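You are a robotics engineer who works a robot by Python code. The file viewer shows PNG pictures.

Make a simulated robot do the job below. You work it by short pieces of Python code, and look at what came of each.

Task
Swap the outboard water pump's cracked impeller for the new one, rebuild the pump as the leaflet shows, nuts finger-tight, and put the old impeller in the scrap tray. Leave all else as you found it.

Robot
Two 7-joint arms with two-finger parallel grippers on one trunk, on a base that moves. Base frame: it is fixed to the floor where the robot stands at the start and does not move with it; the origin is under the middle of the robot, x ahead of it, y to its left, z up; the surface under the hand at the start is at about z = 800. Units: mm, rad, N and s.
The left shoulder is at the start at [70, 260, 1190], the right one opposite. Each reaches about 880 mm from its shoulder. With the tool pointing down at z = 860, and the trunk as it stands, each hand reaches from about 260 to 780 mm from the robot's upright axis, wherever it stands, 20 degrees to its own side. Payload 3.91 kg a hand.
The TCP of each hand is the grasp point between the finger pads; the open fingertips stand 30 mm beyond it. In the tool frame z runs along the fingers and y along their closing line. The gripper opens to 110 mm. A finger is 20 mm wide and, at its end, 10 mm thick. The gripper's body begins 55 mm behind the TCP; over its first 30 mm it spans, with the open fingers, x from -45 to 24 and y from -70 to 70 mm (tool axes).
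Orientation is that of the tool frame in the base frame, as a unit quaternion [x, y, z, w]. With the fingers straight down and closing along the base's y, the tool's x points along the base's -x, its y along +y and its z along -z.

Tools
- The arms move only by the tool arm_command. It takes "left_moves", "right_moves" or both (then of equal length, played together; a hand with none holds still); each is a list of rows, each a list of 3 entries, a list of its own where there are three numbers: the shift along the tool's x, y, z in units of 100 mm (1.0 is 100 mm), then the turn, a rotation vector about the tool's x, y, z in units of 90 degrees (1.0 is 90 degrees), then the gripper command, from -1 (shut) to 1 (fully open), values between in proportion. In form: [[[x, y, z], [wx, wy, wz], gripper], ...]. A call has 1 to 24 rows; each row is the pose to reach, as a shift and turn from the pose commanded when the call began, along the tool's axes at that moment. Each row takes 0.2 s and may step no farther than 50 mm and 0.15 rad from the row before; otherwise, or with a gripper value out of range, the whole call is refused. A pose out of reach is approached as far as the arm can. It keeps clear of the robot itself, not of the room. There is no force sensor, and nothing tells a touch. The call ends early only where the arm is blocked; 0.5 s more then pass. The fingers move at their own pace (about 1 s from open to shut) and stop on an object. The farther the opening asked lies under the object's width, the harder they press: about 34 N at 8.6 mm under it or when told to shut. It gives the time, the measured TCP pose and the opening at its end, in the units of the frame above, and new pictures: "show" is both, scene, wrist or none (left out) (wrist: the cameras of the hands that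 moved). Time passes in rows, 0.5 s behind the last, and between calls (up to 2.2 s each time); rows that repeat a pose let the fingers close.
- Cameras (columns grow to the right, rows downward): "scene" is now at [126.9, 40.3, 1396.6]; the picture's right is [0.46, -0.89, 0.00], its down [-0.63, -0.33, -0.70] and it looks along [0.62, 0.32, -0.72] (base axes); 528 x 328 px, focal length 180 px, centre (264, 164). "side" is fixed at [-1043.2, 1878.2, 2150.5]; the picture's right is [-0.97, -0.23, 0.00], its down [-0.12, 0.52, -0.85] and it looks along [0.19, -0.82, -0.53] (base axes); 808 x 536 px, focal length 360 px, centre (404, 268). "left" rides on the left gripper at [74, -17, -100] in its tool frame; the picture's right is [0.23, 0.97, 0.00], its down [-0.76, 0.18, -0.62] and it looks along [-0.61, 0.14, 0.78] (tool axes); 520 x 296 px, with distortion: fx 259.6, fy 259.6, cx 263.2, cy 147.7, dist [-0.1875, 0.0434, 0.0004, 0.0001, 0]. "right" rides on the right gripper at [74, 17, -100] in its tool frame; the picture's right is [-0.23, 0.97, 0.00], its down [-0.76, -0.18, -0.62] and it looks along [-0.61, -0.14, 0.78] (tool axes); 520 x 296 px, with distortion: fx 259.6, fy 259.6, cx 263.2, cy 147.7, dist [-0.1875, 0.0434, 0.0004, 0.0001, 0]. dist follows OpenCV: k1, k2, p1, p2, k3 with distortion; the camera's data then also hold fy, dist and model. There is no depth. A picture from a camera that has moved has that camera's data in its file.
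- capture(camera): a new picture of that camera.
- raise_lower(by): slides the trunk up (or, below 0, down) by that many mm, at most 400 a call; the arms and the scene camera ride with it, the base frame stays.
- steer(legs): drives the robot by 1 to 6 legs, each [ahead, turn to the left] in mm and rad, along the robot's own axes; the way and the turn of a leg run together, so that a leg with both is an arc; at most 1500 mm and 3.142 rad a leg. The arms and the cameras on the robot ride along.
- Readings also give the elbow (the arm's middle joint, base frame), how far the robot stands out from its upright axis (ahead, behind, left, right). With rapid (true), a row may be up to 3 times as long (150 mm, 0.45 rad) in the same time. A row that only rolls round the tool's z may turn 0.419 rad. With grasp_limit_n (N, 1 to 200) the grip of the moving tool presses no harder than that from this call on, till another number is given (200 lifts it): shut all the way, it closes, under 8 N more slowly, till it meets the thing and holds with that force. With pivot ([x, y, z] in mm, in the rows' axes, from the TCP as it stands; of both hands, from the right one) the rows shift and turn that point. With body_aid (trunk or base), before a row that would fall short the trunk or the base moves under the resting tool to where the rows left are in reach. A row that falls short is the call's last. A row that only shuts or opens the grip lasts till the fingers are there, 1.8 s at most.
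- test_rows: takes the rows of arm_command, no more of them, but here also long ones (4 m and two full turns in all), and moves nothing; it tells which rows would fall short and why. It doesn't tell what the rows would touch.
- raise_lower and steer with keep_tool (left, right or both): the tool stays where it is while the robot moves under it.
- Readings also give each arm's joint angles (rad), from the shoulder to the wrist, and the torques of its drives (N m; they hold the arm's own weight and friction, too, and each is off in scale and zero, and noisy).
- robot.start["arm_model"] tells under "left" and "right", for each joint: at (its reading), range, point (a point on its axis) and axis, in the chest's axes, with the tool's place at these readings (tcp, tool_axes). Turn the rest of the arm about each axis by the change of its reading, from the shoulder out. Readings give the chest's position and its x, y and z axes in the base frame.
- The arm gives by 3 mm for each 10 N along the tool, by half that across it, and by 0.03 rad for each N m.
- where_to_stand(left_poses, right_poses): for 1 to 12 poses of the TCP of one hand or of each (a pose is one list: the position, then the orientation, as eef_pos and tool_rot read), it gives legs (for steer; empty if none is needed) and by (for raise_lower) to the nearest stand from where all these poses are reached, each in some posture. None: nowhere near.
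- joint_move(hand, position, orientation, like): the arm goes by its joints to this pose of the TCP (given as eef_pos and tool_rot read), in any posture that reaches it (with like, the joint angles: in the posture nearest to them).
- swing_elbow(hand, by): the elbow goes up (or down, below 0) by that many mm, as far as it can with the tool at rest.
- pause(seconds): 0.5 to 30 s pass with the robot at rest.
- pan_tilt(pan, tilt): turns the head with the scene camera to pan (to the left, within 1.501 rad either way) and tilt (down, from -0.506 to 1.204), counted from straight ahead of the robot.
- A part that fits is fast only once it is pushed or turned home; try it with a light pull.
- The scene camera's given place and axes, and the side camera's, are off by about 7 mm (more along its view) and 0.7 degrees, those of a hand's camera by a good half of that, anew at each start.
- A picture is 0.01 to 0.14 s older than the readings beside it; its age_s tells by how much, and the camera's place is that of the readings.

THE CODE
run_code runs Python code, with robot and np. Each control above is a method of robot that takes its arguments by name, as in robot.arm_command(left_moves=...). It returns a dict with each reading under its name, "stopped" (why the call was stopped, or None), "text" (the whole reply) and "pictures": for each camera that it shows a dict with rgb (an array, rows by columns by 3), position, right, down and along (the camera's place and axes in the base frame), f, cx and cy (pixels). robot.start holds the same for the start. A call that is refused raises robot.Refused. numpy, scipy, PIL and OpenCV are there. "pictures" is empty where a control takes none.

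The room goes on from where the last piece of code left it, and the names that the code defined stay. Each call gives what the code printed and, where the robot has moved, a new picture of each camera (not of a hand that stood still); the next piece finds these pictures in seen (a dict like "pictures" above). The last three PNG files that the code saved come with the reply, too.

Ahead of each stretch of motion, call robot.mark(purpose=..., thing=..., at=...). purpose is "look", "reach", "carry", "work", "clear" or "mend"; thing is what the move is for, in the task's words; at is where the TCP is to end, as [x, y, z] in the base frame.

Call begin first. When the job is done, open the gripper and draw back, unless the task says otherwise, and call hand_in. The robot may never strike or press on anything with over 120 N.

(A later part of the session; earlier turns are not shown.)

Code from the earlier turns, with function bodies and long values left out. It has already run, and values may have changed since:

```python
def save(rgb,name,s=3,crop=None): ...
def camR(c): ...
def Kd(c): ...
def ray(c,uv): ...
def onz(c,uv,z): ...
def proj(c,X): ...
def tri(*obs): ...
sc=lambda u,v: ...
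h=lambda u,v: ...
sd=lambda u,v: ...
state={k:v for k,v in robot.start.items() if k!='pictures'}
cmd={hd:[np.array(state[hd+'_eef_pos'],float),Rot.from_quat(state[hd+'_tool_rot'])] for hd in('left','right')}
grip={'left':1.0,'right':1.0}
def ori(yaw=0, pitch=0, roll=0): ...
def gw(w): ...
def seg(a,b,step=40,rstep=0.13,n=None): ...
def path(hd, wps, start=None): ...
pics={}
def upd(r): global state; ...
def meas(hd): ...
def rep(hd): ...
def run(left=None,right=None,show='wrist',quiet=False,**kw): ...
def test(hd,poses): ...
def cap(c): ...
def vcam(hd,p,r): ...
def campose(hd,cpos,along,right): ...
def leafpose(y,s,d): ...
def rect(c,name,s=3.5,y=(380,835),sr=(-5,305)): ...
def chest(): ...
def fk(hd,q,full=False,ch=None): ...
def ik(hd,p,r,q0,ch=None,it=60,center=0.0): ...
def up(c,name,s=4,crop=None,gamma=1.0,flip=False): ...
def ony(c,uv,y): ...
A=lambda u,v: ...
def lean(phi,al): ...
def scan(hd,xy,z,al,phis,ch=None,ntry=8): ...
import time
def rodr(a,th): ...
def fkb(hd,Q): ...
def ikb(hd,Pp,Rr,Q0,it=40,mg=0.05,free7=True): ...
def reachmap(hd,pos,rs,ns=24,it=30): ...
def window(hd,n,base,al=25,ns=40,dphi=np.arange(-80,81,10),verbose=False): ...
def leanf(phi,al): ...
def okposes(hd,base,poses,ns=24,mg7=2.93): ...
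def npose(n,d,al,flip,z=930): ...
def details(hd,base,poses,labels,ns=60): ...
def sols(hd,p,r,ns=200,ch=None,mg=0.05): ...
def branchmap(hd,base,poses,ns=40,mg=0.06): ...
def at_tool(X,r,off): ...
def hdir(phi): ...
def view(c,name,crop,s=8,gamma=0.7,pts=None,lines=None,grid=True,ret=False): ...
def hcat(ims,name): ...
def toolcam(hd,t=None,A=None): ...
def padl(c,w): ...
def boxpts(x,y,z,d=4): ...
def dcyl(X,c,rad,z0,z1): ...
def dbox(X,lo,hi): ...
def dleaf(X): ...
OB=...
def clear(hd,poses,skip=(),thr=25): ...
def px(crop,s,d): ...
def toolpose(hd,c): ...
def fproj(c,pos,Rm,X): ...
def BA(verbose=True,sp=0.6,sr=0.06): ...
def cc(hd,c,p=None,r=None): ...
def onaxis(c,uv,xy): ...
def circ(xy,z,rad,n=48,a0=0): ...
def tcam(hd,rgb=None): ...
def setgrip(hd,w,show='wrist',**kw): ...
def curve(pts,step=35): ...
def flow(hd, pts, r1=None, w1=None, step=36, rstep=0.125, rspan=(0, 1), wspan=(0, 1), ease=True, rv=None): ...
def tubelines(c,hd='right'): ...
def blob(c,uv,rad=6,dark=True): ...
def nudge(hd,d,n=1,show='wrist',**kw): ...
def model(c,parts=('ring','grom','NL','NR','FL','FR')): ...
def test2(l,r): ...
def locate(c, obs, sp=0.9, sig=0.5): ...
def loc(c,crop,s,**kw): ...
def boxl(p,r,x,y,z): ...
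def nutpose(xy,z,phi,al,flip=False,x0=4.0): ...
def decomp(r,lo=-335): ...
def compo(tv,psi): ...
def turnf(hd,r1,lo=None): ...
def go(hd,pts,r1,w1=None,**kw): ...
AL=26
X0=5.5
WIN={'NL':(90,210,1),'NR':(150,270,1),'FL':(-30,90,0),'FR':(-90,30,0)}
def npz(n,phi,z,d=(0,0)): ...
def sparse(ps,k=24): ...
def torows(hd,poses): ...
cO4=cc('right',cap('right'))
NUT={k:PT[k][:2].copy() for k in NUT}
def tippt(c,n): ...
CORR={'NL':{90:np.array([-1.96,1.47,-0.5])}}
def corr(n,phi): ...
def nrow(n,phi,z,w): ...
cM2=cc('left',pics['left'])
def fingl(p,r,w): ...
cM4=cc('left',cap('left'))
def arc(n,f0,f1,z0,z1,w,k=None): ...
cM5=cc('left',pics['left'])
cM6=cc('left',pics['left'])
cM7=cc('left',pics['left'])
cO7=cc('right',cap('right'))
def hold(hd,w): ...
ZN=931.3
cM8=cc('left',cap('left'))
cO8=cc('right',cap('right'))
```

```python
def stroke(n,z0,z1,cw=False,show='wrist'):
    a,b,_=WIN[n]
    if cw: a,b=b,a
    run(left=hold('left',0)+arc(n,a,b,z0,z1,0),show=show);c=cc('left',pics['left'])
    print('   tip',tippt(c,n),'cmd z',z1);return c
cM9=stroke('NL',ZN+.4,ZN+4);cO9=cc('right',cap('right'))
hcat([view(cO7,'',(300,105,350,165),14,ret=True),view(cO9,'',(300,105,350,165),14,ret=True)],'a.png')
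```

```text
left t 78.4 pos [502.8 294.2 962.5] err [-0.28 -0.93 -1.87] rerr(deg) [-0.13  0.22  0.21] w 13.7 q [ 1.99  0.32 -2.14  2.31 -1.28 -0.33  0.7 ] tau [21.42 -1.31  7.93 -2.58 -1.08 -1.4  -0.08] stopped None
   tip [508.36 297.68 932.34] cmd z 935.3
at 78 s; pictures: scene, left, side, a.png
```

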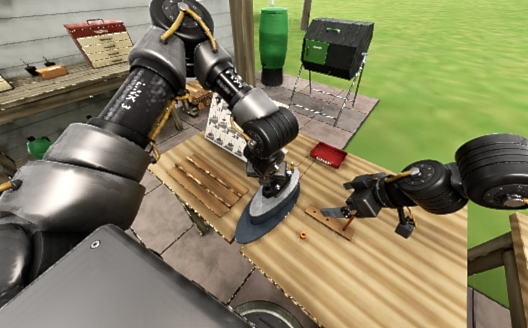

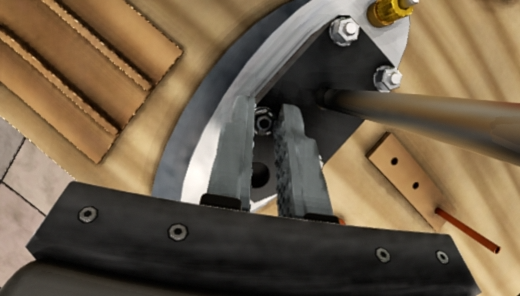

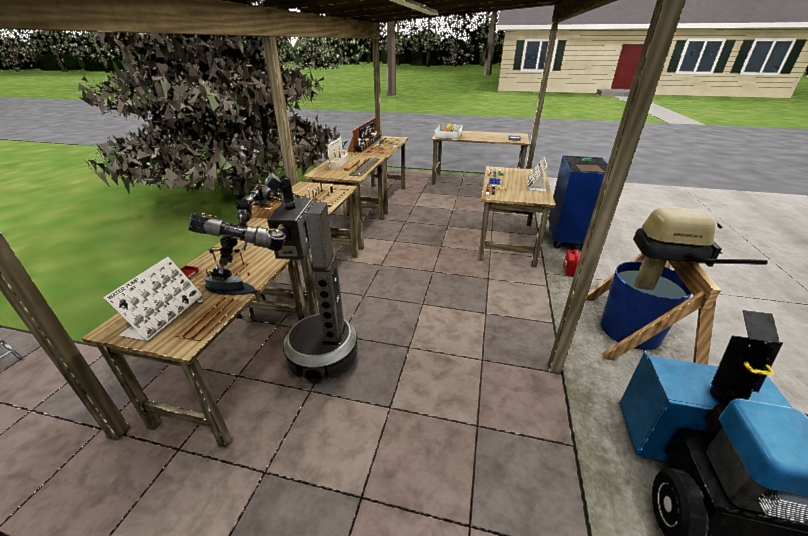

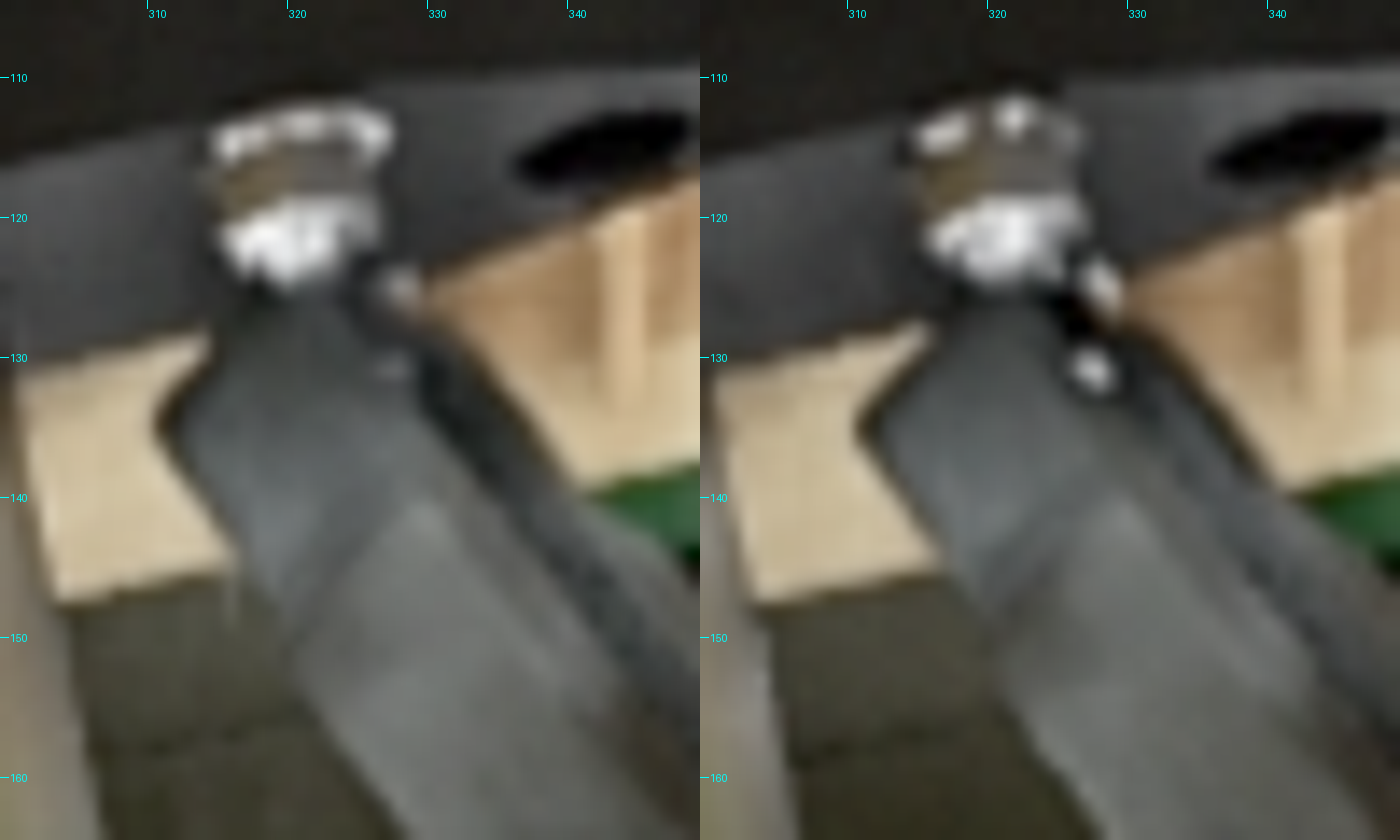

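```python
def force(hd='left'):
    q=np.array(state[hd+'_joint angles']);pos,Rt,pts,axs=fk(hd,q,True)
    return np.cross(axs,pos-pts)/1000,np.array(state[hd+'_joint torques'])
def back(n,z0,z1,cw=False,show='wrist',w=22):
    a,b,_=WIN[n]
    if cw: a,b=b,a
    run(left=hold('left',w)+arc(n,b,a,z0,z1,w),show=show,quiet=True)
hist=[];k=2
for _ in range(3):
    z=ZN+0.42*k
    back('NL',z+2,z);hist.append((cc('left',pics['left']),cc('right',cap('right'))))
    c=stroke('NL',z,z+3.6);k+=1
    if tippt(c,'NL')[2]>z+3.6-1.3 or state['stopped']: print('free?',k);break
hcat([view(o,'',(308,105,340,145),14,ret=True) for o in[cO8]+[h_[1] for h_ in hist]],'a.png')
hcat([view(o,'',(240,100,290,145),9,0.6,ret=True) for o in[cM8]+[h_[0] for h_ in hist]],'b.png')
```

```text
left t 85.9 pos [503.  294.3 961.8] err [-0.08 -0.83 -3.01] rerr(deg) [-0.    0.26  0.13] w 13.7 q [ 2.    0.32 -2.15  2.32 -1.27 -0.33  0.7 ] tau [20.94 -1.65  7.85 -2.47 -0.71 -0.98 -0.11] stopped None
   tip [509.36 298.89 932.86] cmd z 935.74
left t 93.4 pos [503.3 295.6 962.3] err [ 0.22  0.47 -2.93] rerr(deg) [-0.29  0.56 -0.04] w 13.9 q [ 1.99  0.33 -2.13  2.31 -1.28 -0.32  0.69] tau [22.95 -0.97  7.95 -3.13 -1.85 -1.35 -0.05] stopped None
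   tip [509.75 299.12 932.46] cmd z 936.16
left t 100.9 pos [503.9 295.9 962. ] err [ 0.82  0.77 -3.65] rerr(deg) [-0.08  0.12  0.1 ] w 13.8 q [ 1.99  0.33 -2.13  2.32 -1.29 -0.32  0.7 ] tau [22.47 -0.63  7.78 -2.23 -1.65 -1.11 -0.05] stopped None
   tip [509.79 299.09 932.79] cmd z 936.5799999999999
at 101 s; pictures: scene, side, a.png, b.png
```

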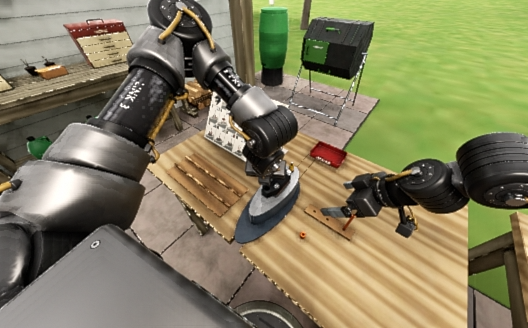

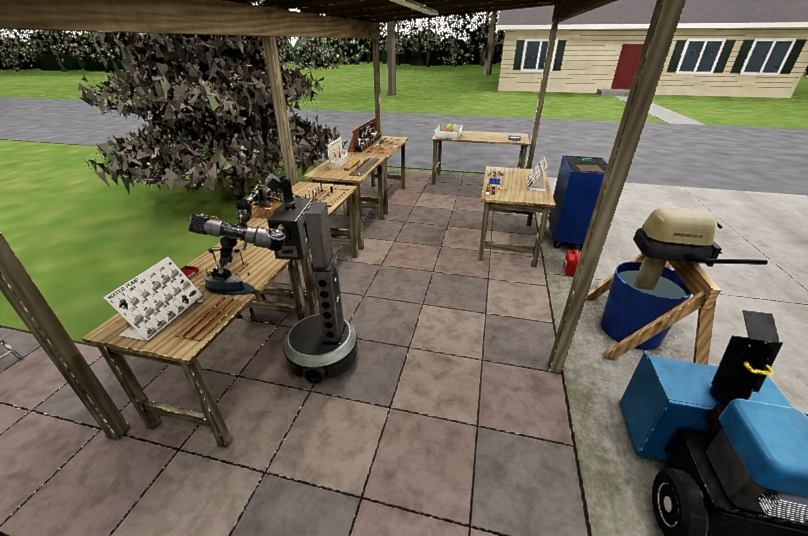

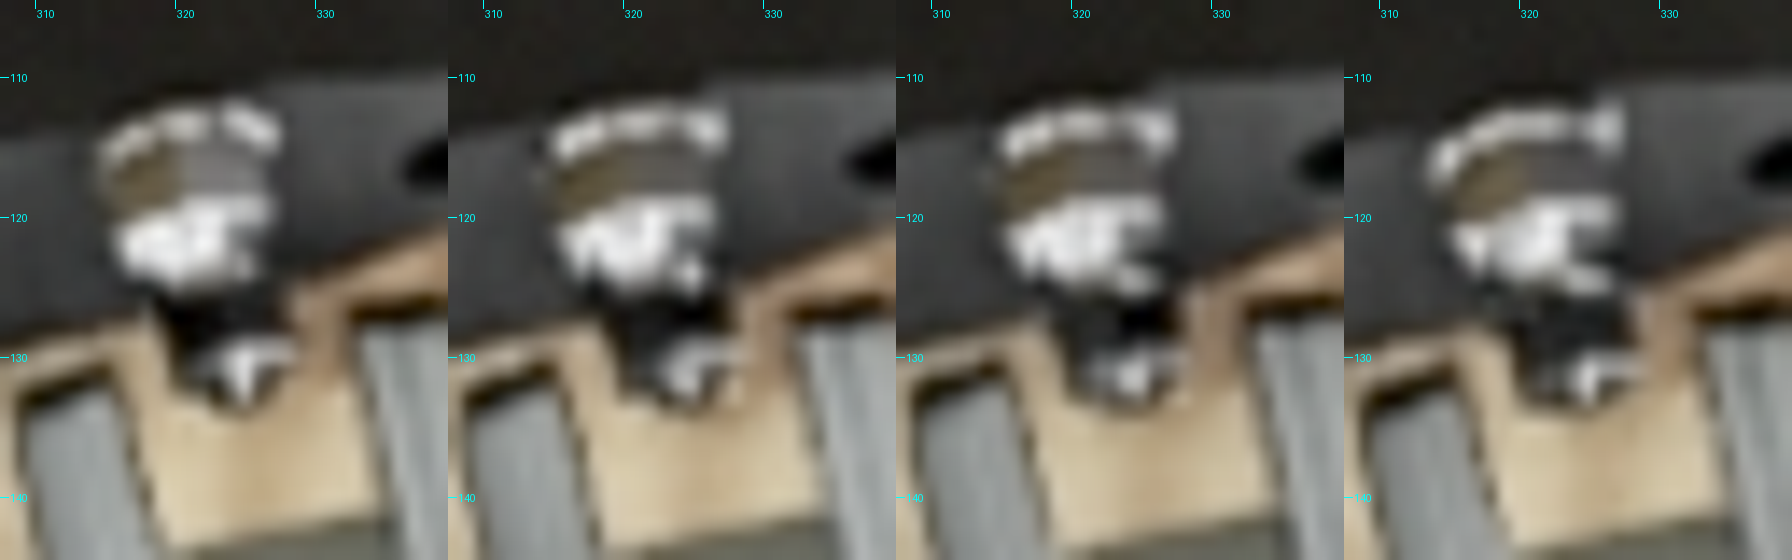

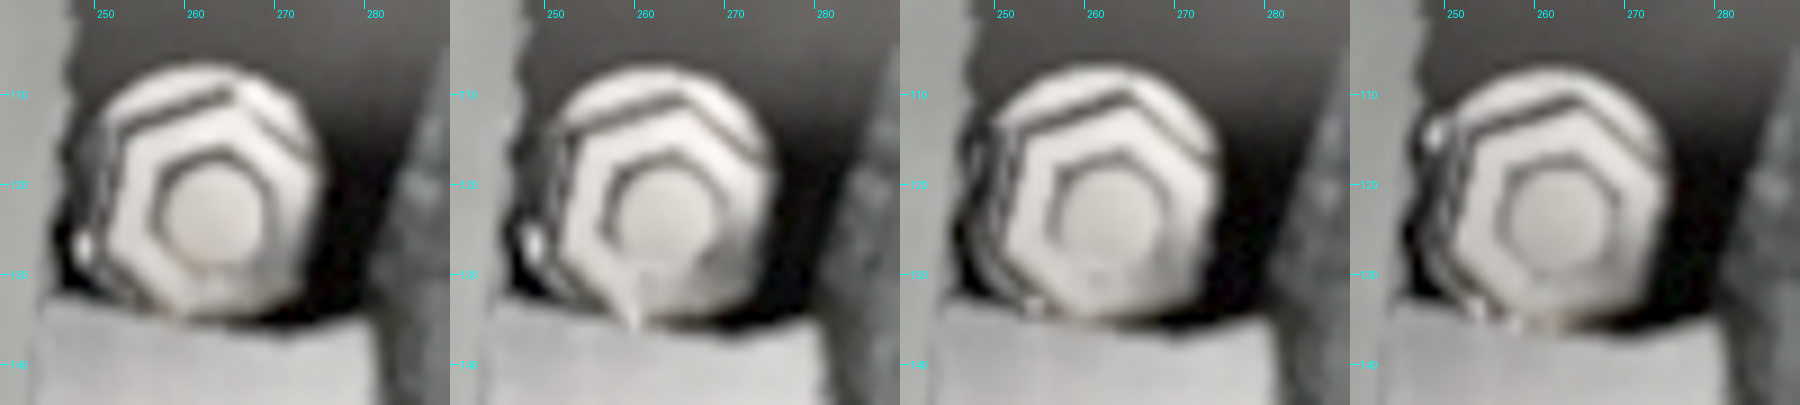

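```python
for _ in range(5):
    z=ZN+0.40*k-0.3
    back('NL',z+2,z);hist.append((cc('left',pics['left']),cc('right',cap('right'))))
    c=stroke('NL',z,z+3.6);k+=1
    if tippt(c,'NL')[2]>z+3.6-1.3 or state['stopped']: print('free?',k);break
print(k,state['t'])
hcat([view(o,'',(308,105,340,145),11,ret=True) for o in[h_[1] for h_ in hist[-5:]]],'a.png')
hcat([view(o,'',(240,100,290,145),7,0.6,ret=True) for o in[h_[0] for h_ in hist[-5:]]],'b.png')
```

```text
left t 108.7 pos [502.3 295.3 961.4] err [-0.78  0.17 -4.27] rerr(deg) [0.08 0.28 0.26] w 13.8 q [ 2.    0.31 -2.16  2.31 -1.26 -0.33  0.7 ] tau [22.27 -0.58  7.19 -2.65 -1.8  -1.2  -0.05] stopped None
   tip [509.25 298.71 932.5 ] cmd z 936.6
left t 116.2 pos [502.7 295.  962.9] err [-0.38 -0.13 -3.17] rerr(deg) [-0.06  0.15 -0.04] w 12.0 q [ 2.    0.32 -2.16  2.32 -1.26 -0.33  0.7 ] tau [21.77 -0.47  6.36 -2.41 -1.73 -0.66 -0.07] stopped None
   tip [509.6  298.31 933.34] cmd z 937.0
left t 124.0 pos [503.1 295.8 963.7] err [ 0.02  0.67 -2.77] rerr(deg) [-0.07  0.27 -0.14] w 11.9 q [ 2.    0.32 -2.15  2.32 -1.27 -0.32  0.7 ] tau [21.69 -0.28  6.95 -2.57 -1.56 -0.96 -0.12] stopped None
   tip [508.81 299.15 933.99] cmd z 937.4
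left t 131.2 pos [504.1 295.4 963.3] err [ 1.02  0.27 -3.57] rerr(deg) [ 0.07  0.19 -0.12] w 12.1 q [ 2.    0.32 -2.16  2.31 -1.26 -0.33  0.7 ] tau [21.86 -0.02  7.17 -3.05 -1.55 -1.12 -0.08] stopped None
   tip [510.76 299.1  934.26] cmd z 937.8000000000001
left t 138.9 pos [502.7 295.1 964.9] err [-0.38 -0.03 -2.37] rerr(deg) [-0.09  0.26 -0.03] w 11.9 q [ 2.01  0.32 -2.15  2.31 -1.27 -0.32  0.7 ] tau [21.05 -0.55  6.39 -3.62 -1.9  -1.29 -0.06] stopped None
   tip [508.66 298.68 934.77] cmd z 938.2
10 138.9
at 139 s; pictures: scene, side, a.png, b.png
```

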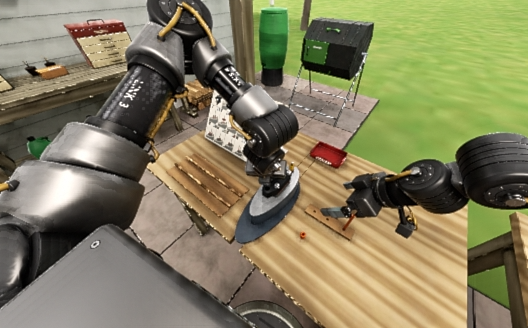

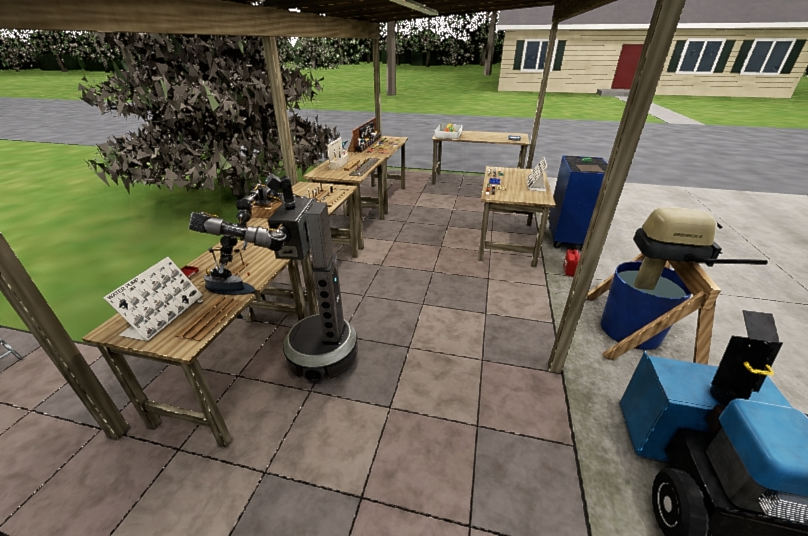

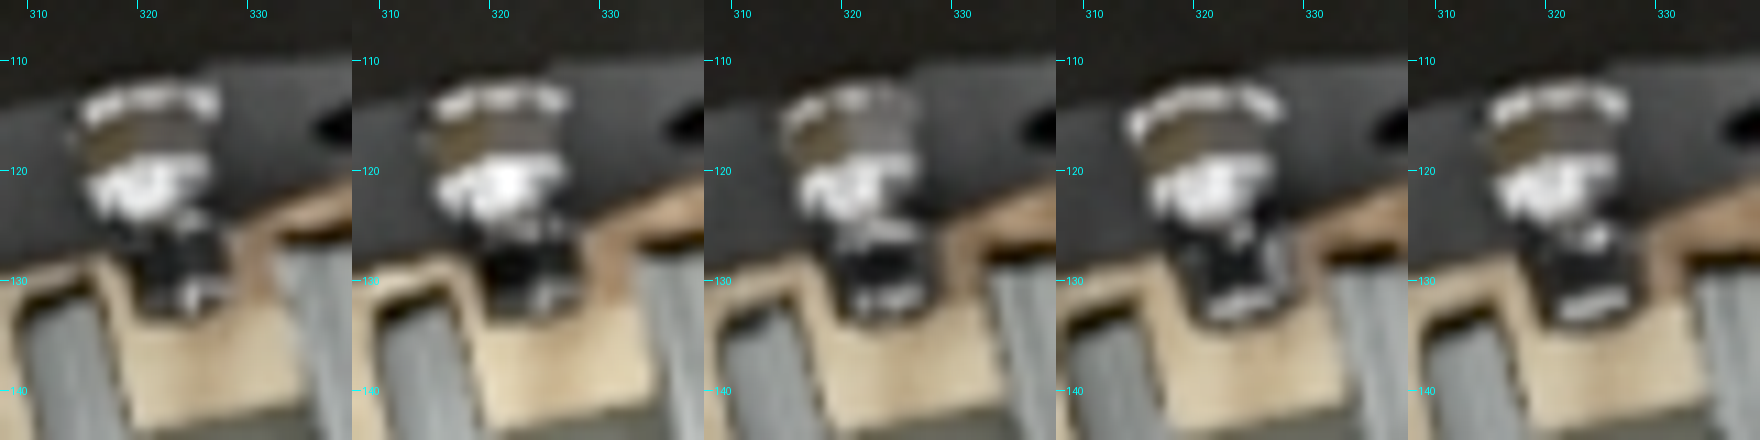

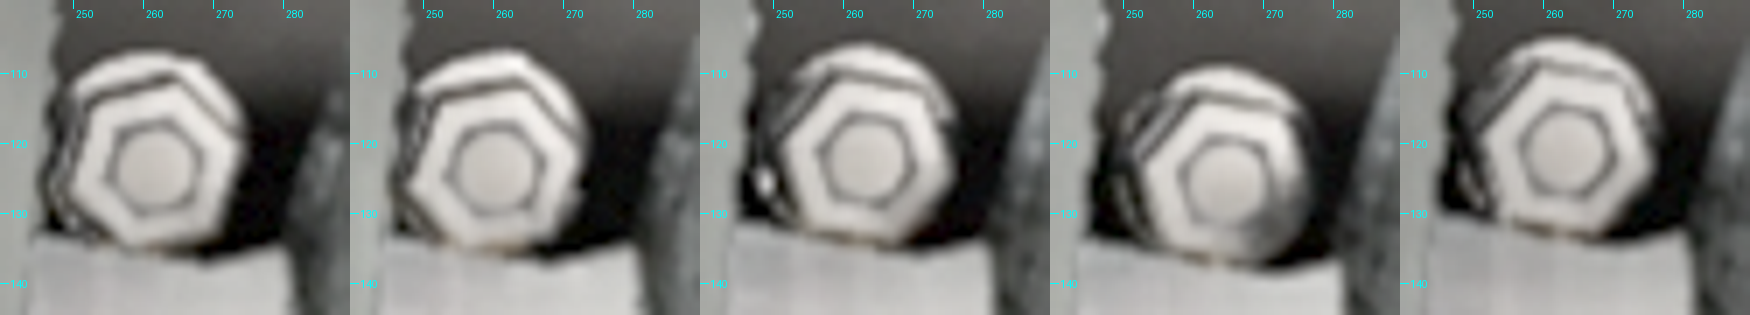

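```python
def unscrew(n,cnt,zf):
    global k
    for _ in range(cnt):
        z=zf(k)
        back(n,z+2,z)
        if state['stopped']: return 'stopped'
        hist.append((cc('left',pics['left']),cc('right',cap('right'))))
        a,b,_=WIN[n]
        run(left=hold('left',0)+arc(n,a,b,z,z+3.6,0),quiet=True);c=cc('left',pics['left']);k+=1
        dz=tippt(c,n)[2]-(z+3.6)
        print(k,'z',round(z,1),'dz',round(dz,1),'xy',tippt(c,n)[:2]-NUT[n],'w',state['left_grip_width'],np.array(state['left_joint torques']))
        if state['stopped']: return 'stopped'
        if dz>-1.5: return 'free?'
        if not 11<state['left_grip_width']<15: return 'width'
t0=time.time()
print(unscrew('NL',7,lambda k:931.2+0.35*k),time.time()-t0)
hcat([view(o,'',(308,105,340,145),8,ret=True) for o in[h_[1] for h_ in hist[-7:]]],'a.png')
hcat([view(o,'',(240,100,290,145),5,0.6,ret=True) for o in[h_[0] for h_ in hist[-7:]]],'b.png')
```

```text
11 z 934.7 dz -3.1 xy [-0.56 -0.43] w 12.5 [21.79 -1.15  7.44 -3.19 -1.27 -1.32  0.  ]
12 z 935.1 dz -4.1 xy [-2.3  -1.77] w 12.2 [21.67 -0.86  7.18 -3.67 -1.62 -1.39 -0.08]
13 z 935.4 dz -0.7 xy [-0.69 -0.32] w 12.1 [17.5  -0.71  5.66 -1.16 -0.4  -0.2  -0.08]
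free? 31.981870889663696
at 162 s; pictures: scene, left, side, a.png, b.png
```

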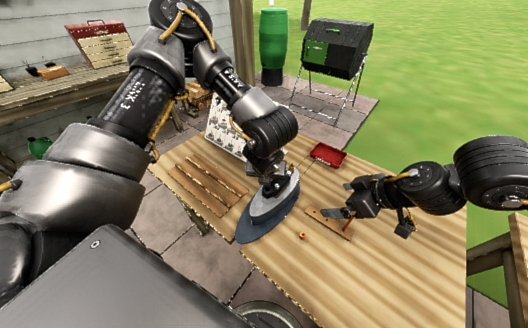

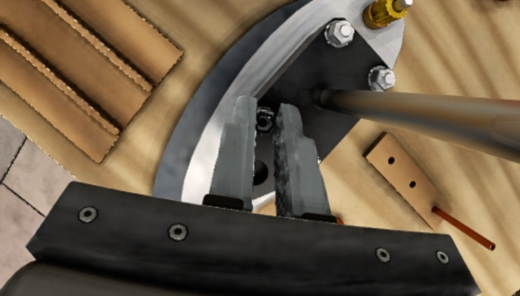

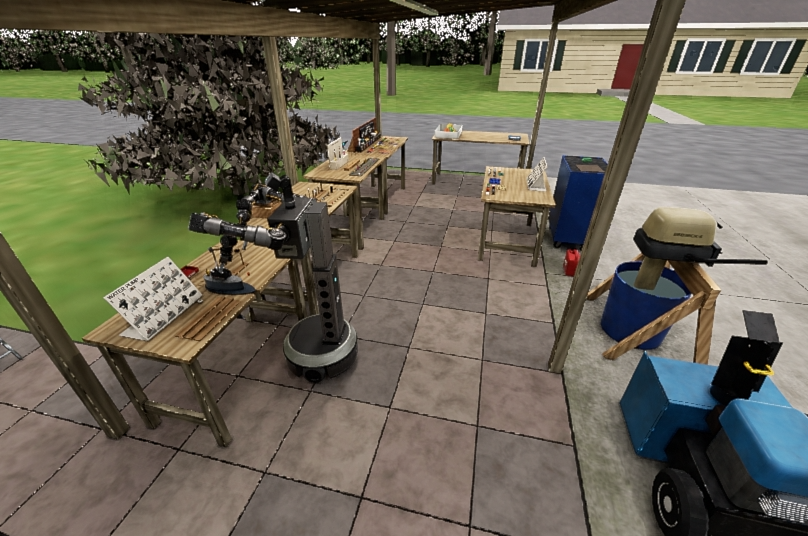

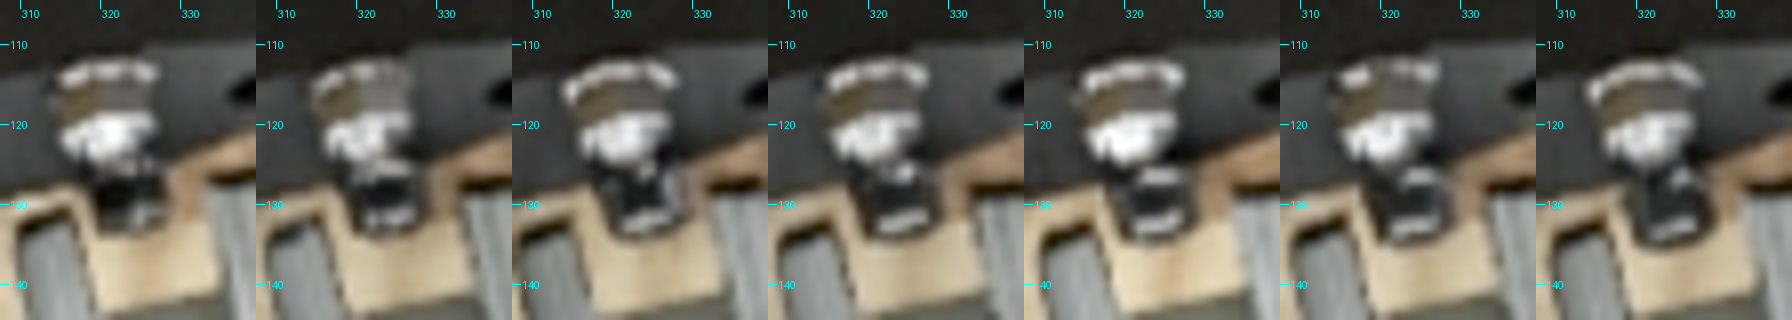

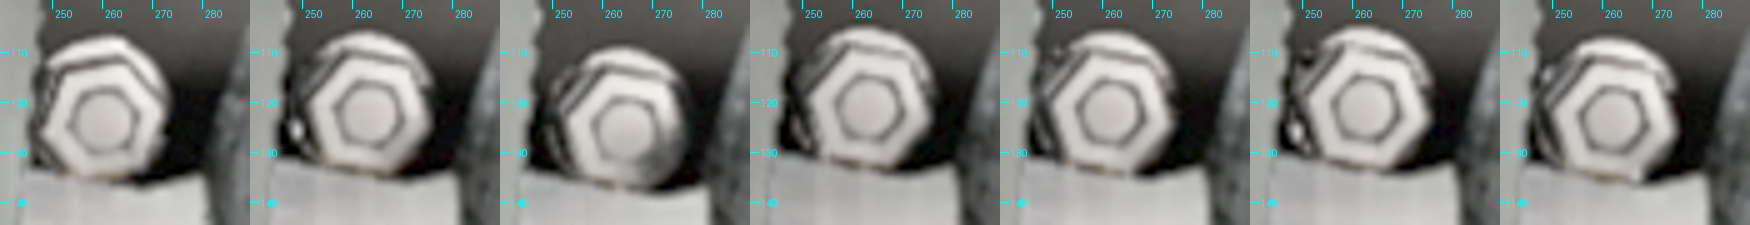

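```python
cN0=cc('left',pics['left'])
robot.mark(purpose='carry',thing='near left nut',at=[530,450,832])
cN1=nudge('left',[0,0,14],4);cO10=cc('right',cap('right'));print(tippt(cN1,'NL'))
hcat([view(cN0,'',(230,85,300,155),9,0.6,ret=True),view(cN1,'',(230,85,300,155),9,0.6,ret=True)],'a.png')
view(cO10,'b.png',(300,105,350,165),16)
```

```text
left t 162.7 pos [502.6 296.6 982.2] err [-0.48  1.47  0.13] rerr(deg) [ 0.03 -0.19 -0.03] w 12.1 q [ 2.07  0.31 -2.19  2.33 -1.22 -0.29  0.7 ] tau [16.77 -0.64  5.49 -1.61 -0.42  0.01 -0.11] stopped None
[509.29 299.79 952.83]
at 163 s; pictures: scene, left, side, a.png, b.png
```

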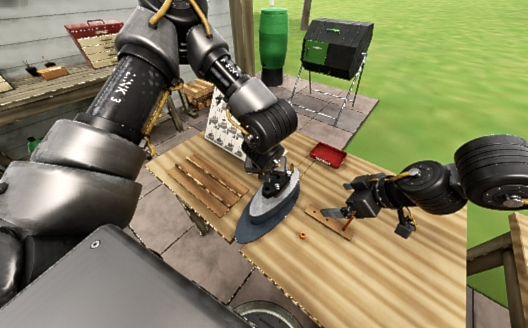

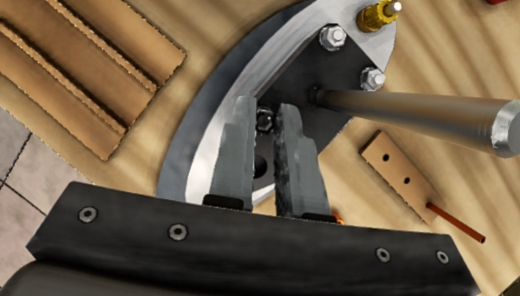

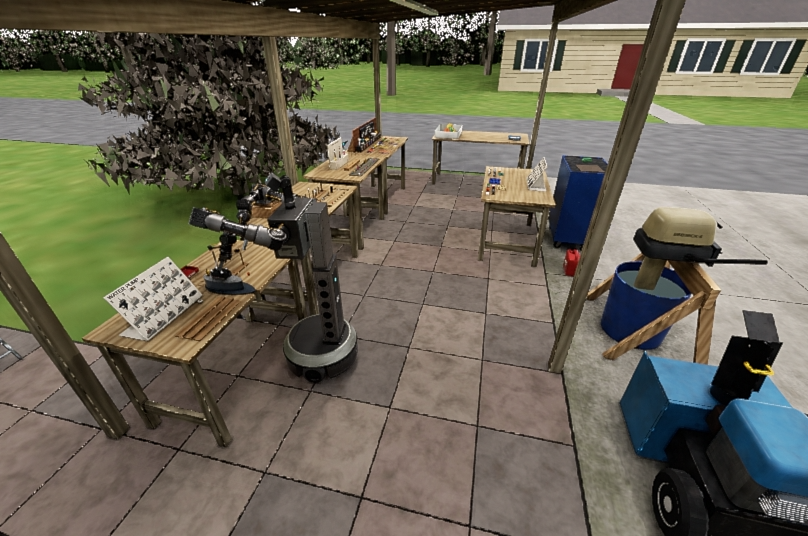

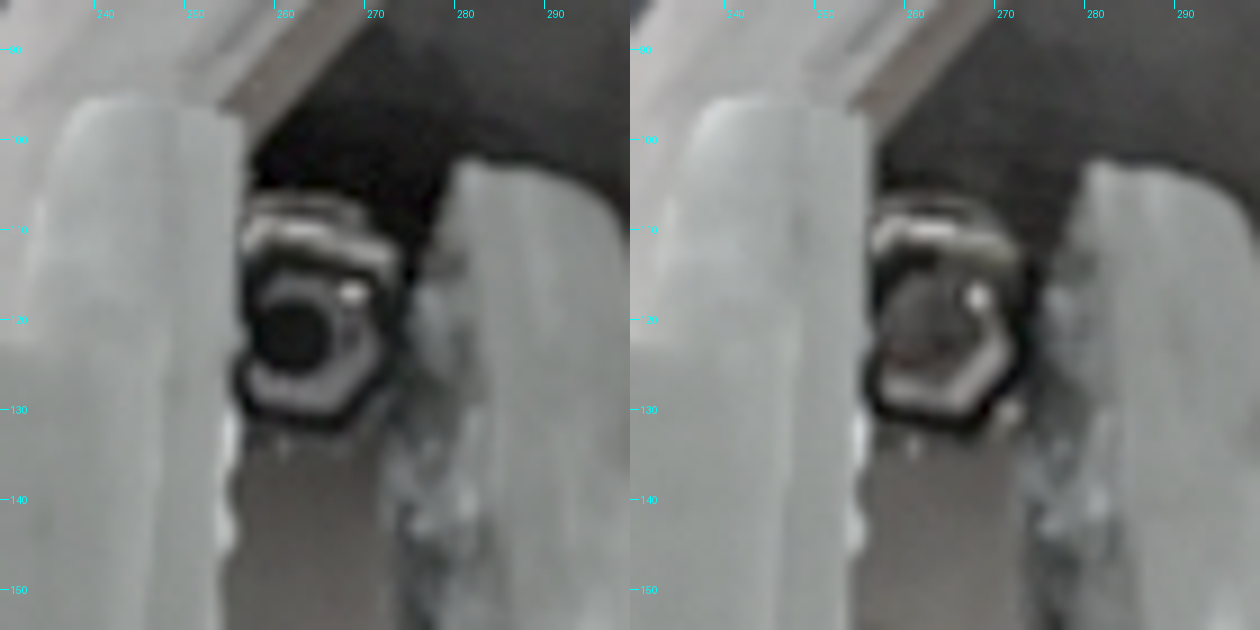

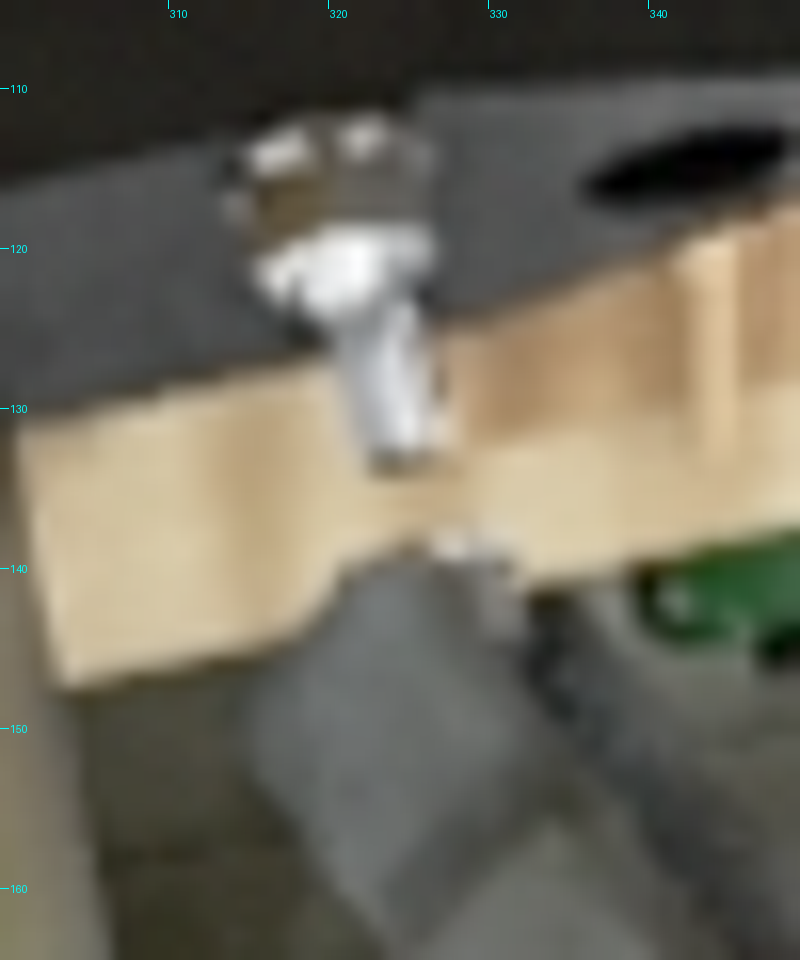

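```python
NPARK={'NL':np.array([535,445.]),'NR':np.array([535,490.]),'FL':np.array([545,540.]),'FR':np.array([545,600.])}
PPHI={'NL':180,'NR':180,'FL':90,'FR':90};PARKED={}
def parkpose(n,z): return nutpose(NPARK[n],z,PPHI[n],AL,WIN[n][2],X0)
del OB['NL'];OB['sNL']=lambda X:dcyl(X,NUT['NL'],4,926,938.5)
pp,rp=parkpose('NL',803.2);p=cmd['left'][0]
ps=go('left',[p+[-14,60,6],pp+[0,0,70],pp+[0,0,3]],rp,rspan=(0.1,0.8));ps+=[(pp,rp,-1)]
print(len(ps),clear('left',ps,thr=20),test('left',ps))
run(left=ps);c1=cc('left',pics['left']);print(tippt(c1,'NL'))
view(c1,'a.png',(200,60,330,170),8,0.8)
```

```text
10 {('fing', 'sNL'): (13.8, 0), ('body', 'shaft'): (16.1, 1), ('fing', 'table'): (2.2, 9), ('fing', 'board'): (19.5, 9)} every row is in reach
left t 165.2 pos [526.3 445.5 833.7] err [-0.49  0.5   1.13] rerr(deg) [-0.11 -0.02 -0.03] w 12.1 q [ 1.61  0.96 -2.15  1.96 -0.69 -0.48 -0.92] tau [16.18 -1.48  7.3   0.55  0.86  0.06 -0.03] stopped None
[534.21 444.88 803.87]
at 165 s; pictures: scene, left, side, a.png
```

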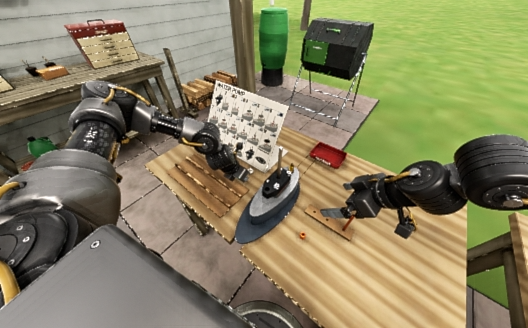

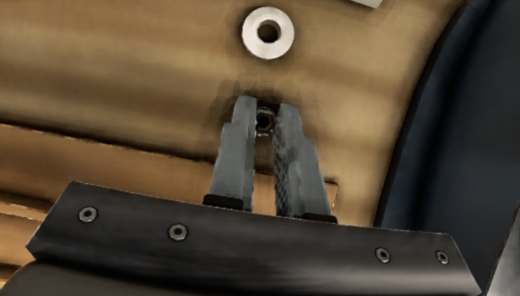

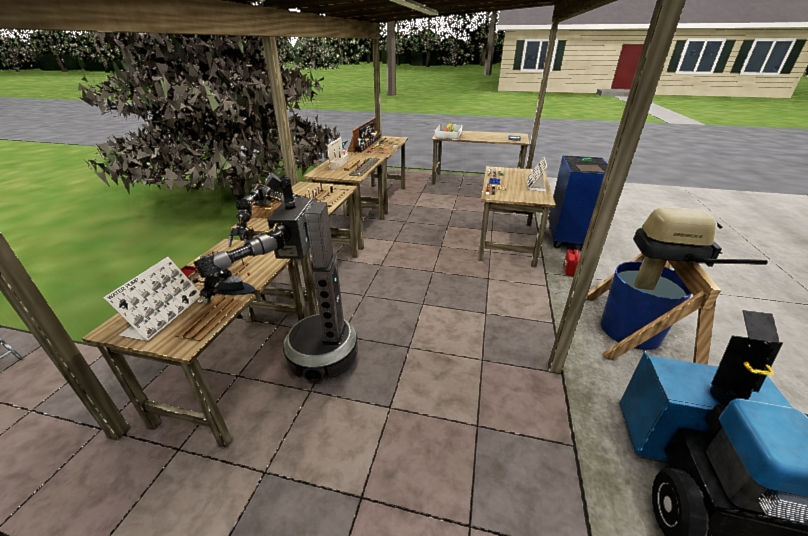

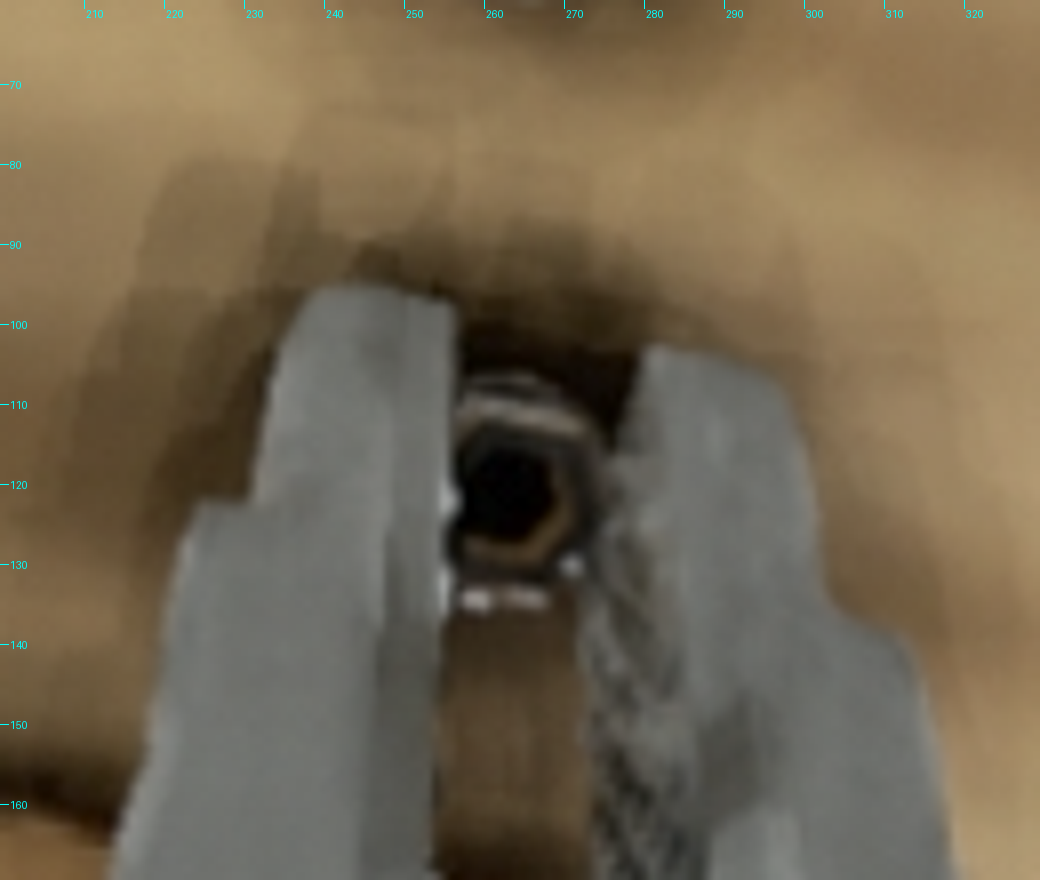

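```python
def release(n):
    robot.mark(purpose='clear',thing='nut',at=list(map(float,cmd['left'][0])))
    setgrip('left',23);c=cc('left',cap('left'));PARKED[n]=(cmd['left'][0].copy(),cmd['left'][1],c)
    OB['p'+n]=lambda X:dcyl(X,NPARK[n],8.7,799,809);return c
c2=release('NL')
n='NR';pN,rN=npz(n,180,ZN);p=cmd['left'][0]
ps=go('left',[p+[0,0,70],[490,370,985],pN+[-8,10,28],pN+[0,0,15]],rN)
st=[npz(n,f,ZN)+(0,) for f in list(np.linspace(180,270,5))+list(np.linspace(240,150,4))]
t=test('left',ps+st);print(len(ps),clear('left',ps,thr=20),clear('left',[(a,b,gw(22)) for a,b,_ in st],thr=15),t)
if 'short' not in t:
    robot.mark(purpose='reach',thing='near right nut',at=list(map(float,pN)))
    run(left=ps);c3=cc('left',pics['left']);print(tippt(c3,n))
    hcat([view(c2,'',(230,85,300,155),6,0.7,ret=True),view(c3,'',(170,0,330,150),7,lines=model(c3,('NR','FL','FR'))+[proj(c3,circ(NUT['NL'],938.5,3))],ret=True)],'a.png')
```

```text
left t 165.9 pos [526.6 445.6 833.6] err [-0.19  0.6   1.03] rerr(deg) [-0.11 -0.02 -0.03] w 23.2 q [ 1.61  0.96 -2.15  1.96 -0.69 -0.47 -0.92] tau [16.03 -1.44  7.4   0.3   0.96  0.04 -0.02] stopped None
10 {('fing', 'table'): (19.2, 0), ('fing', 'pNL'): (9.8, 0), ('fing', 'NR'): (10.1, 9), ('fing', 'sNL'): (15.4, 9), ('fing', 'shaft'): (15.7, 9), ('fing', 'hous'): (18.3, 9)} {('fing', 'hous'): (3.3, 0), ('fing', 'NR'): (3.3, 8), ('fing', 'sNL'): (10.3, 6), ('cam', 'shaft'): (8.3, 8), ('fing', 'shaft'): (9.1, 8)} every row is in reach
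left t 168.4 pos [500.2 259.7 975. ] err [-1.89  0.26 -0.67] rerr(deg) [-0.22 -0.02 -0.05] w 23.2 q [ 1.96  0.44 -2.02  2.37 -1.19 -0.4   0.13] tau [16.77 -1.27  6.3  -1.14  0.17 -0.23 -0.15] stopped None
[507.76 259.57 946.03]
at 168 s; pictures: scene, left, side, a.png
```

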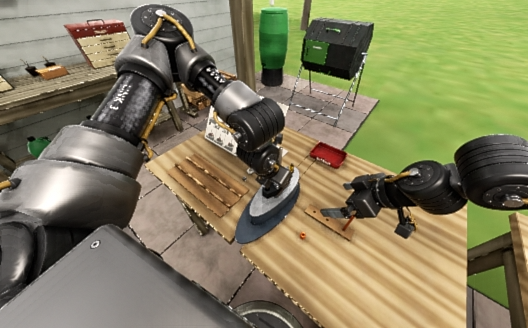

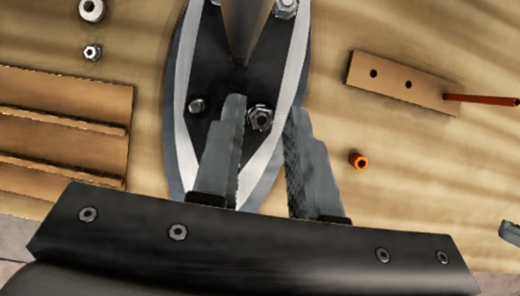

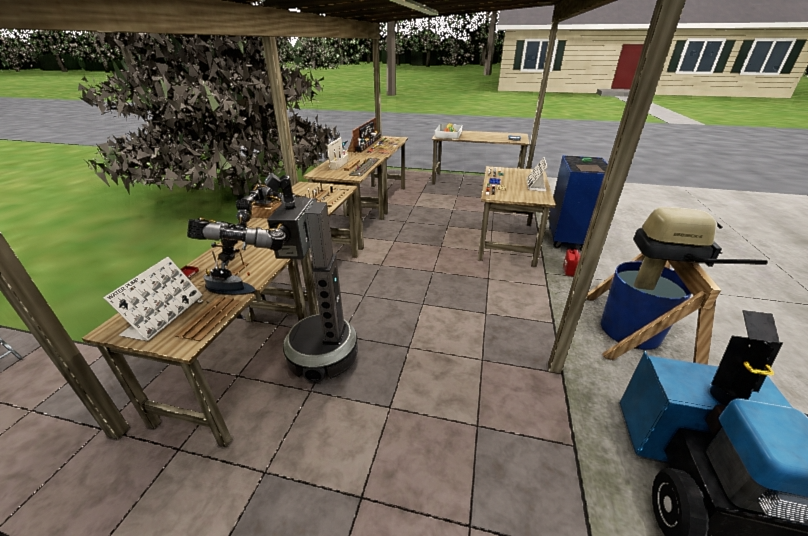

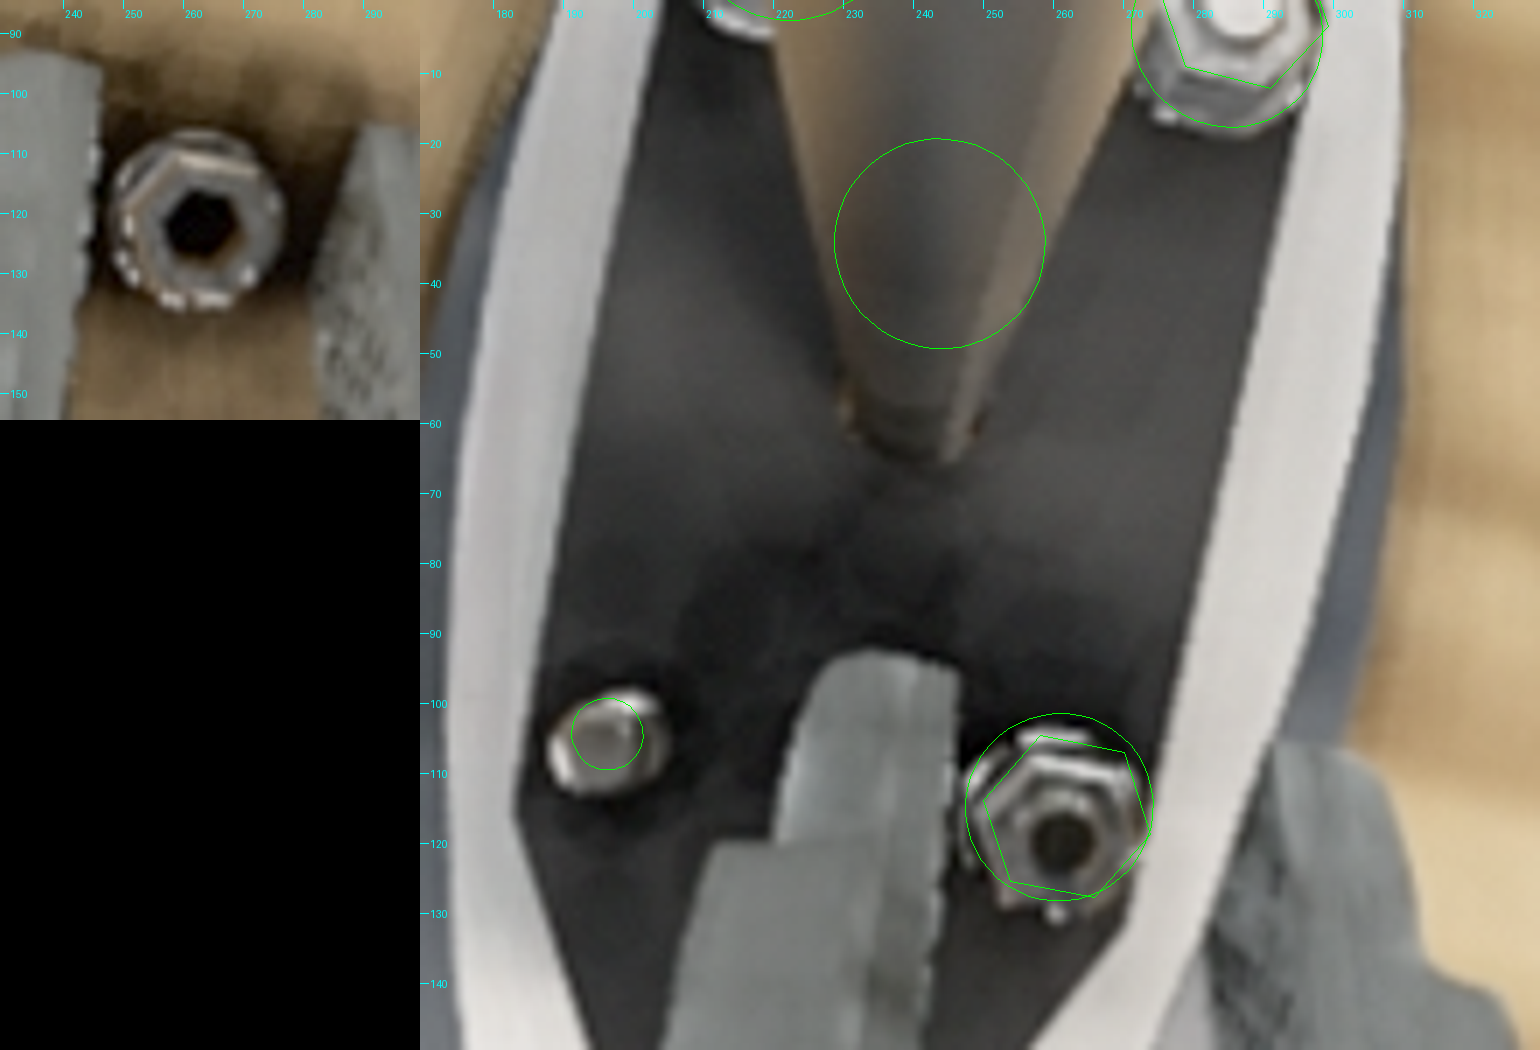

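```python
CORR['NR']={150:np.array([0.4,0.2,0]),180:np.array([0.7,0,0]),270:np.array([0.3,0,0])}
a=nrow('NR',180,ZN,23)
run(left=seg((cmd['left'][0],cmd['left'][1],grip['left']),a,n=3));c4=cc('left',pics['left']);print(tippt(c4,'NR'))
robot.mark(purpose='work',thing='near right nut',at=list(map(float,npz('NR',270,ZN)[0])))
run(left=hold('left',0)+arc('NR',180,270,ZN,ZN+.4,0));c5=cc('left',pics['left']);print(tippt(c5,'NR'));c6=cc('right',cap('right'))
hcat([view(c4,'',(230,85,300,155),8,0.7,ret=True),view(c5,'',(230,85,300,155),8,0.7,ret=True),view(c6,'',(295,95,355,155),9,ret=True)],'a.png')
```

```text
left t 169.5 pos [502.9 258.3 959.6] err [ 0.11 -1.14 -1.07] rerr(deg) [-0.11  0.12 -0.03] w 23.2 q [ 1.92  0.44 -2.04  2.35 -1.18 -0.44  0.11] tau [17.9  -2.18  6.49 -0.83 -0.01 -0.08 -0.02] stopped None
[510.56 258.   930.28]
left t 172.7 pos [511.1 253.5 960.3] err [ 0.5   2.27 -0.77] rerr(deg) [ 0.17  0.37 -0.16] w 12.3 q [ 2.03 -0.01 -2.25  1.92 -1.26  0.26  1.57] tau [18.53  0.81  5.89 -3.24  0.    0.01 -0.04] stopped None
[509.74 261.11 931.06]
at 173 s; pictures: scene, left, side, a.png
```

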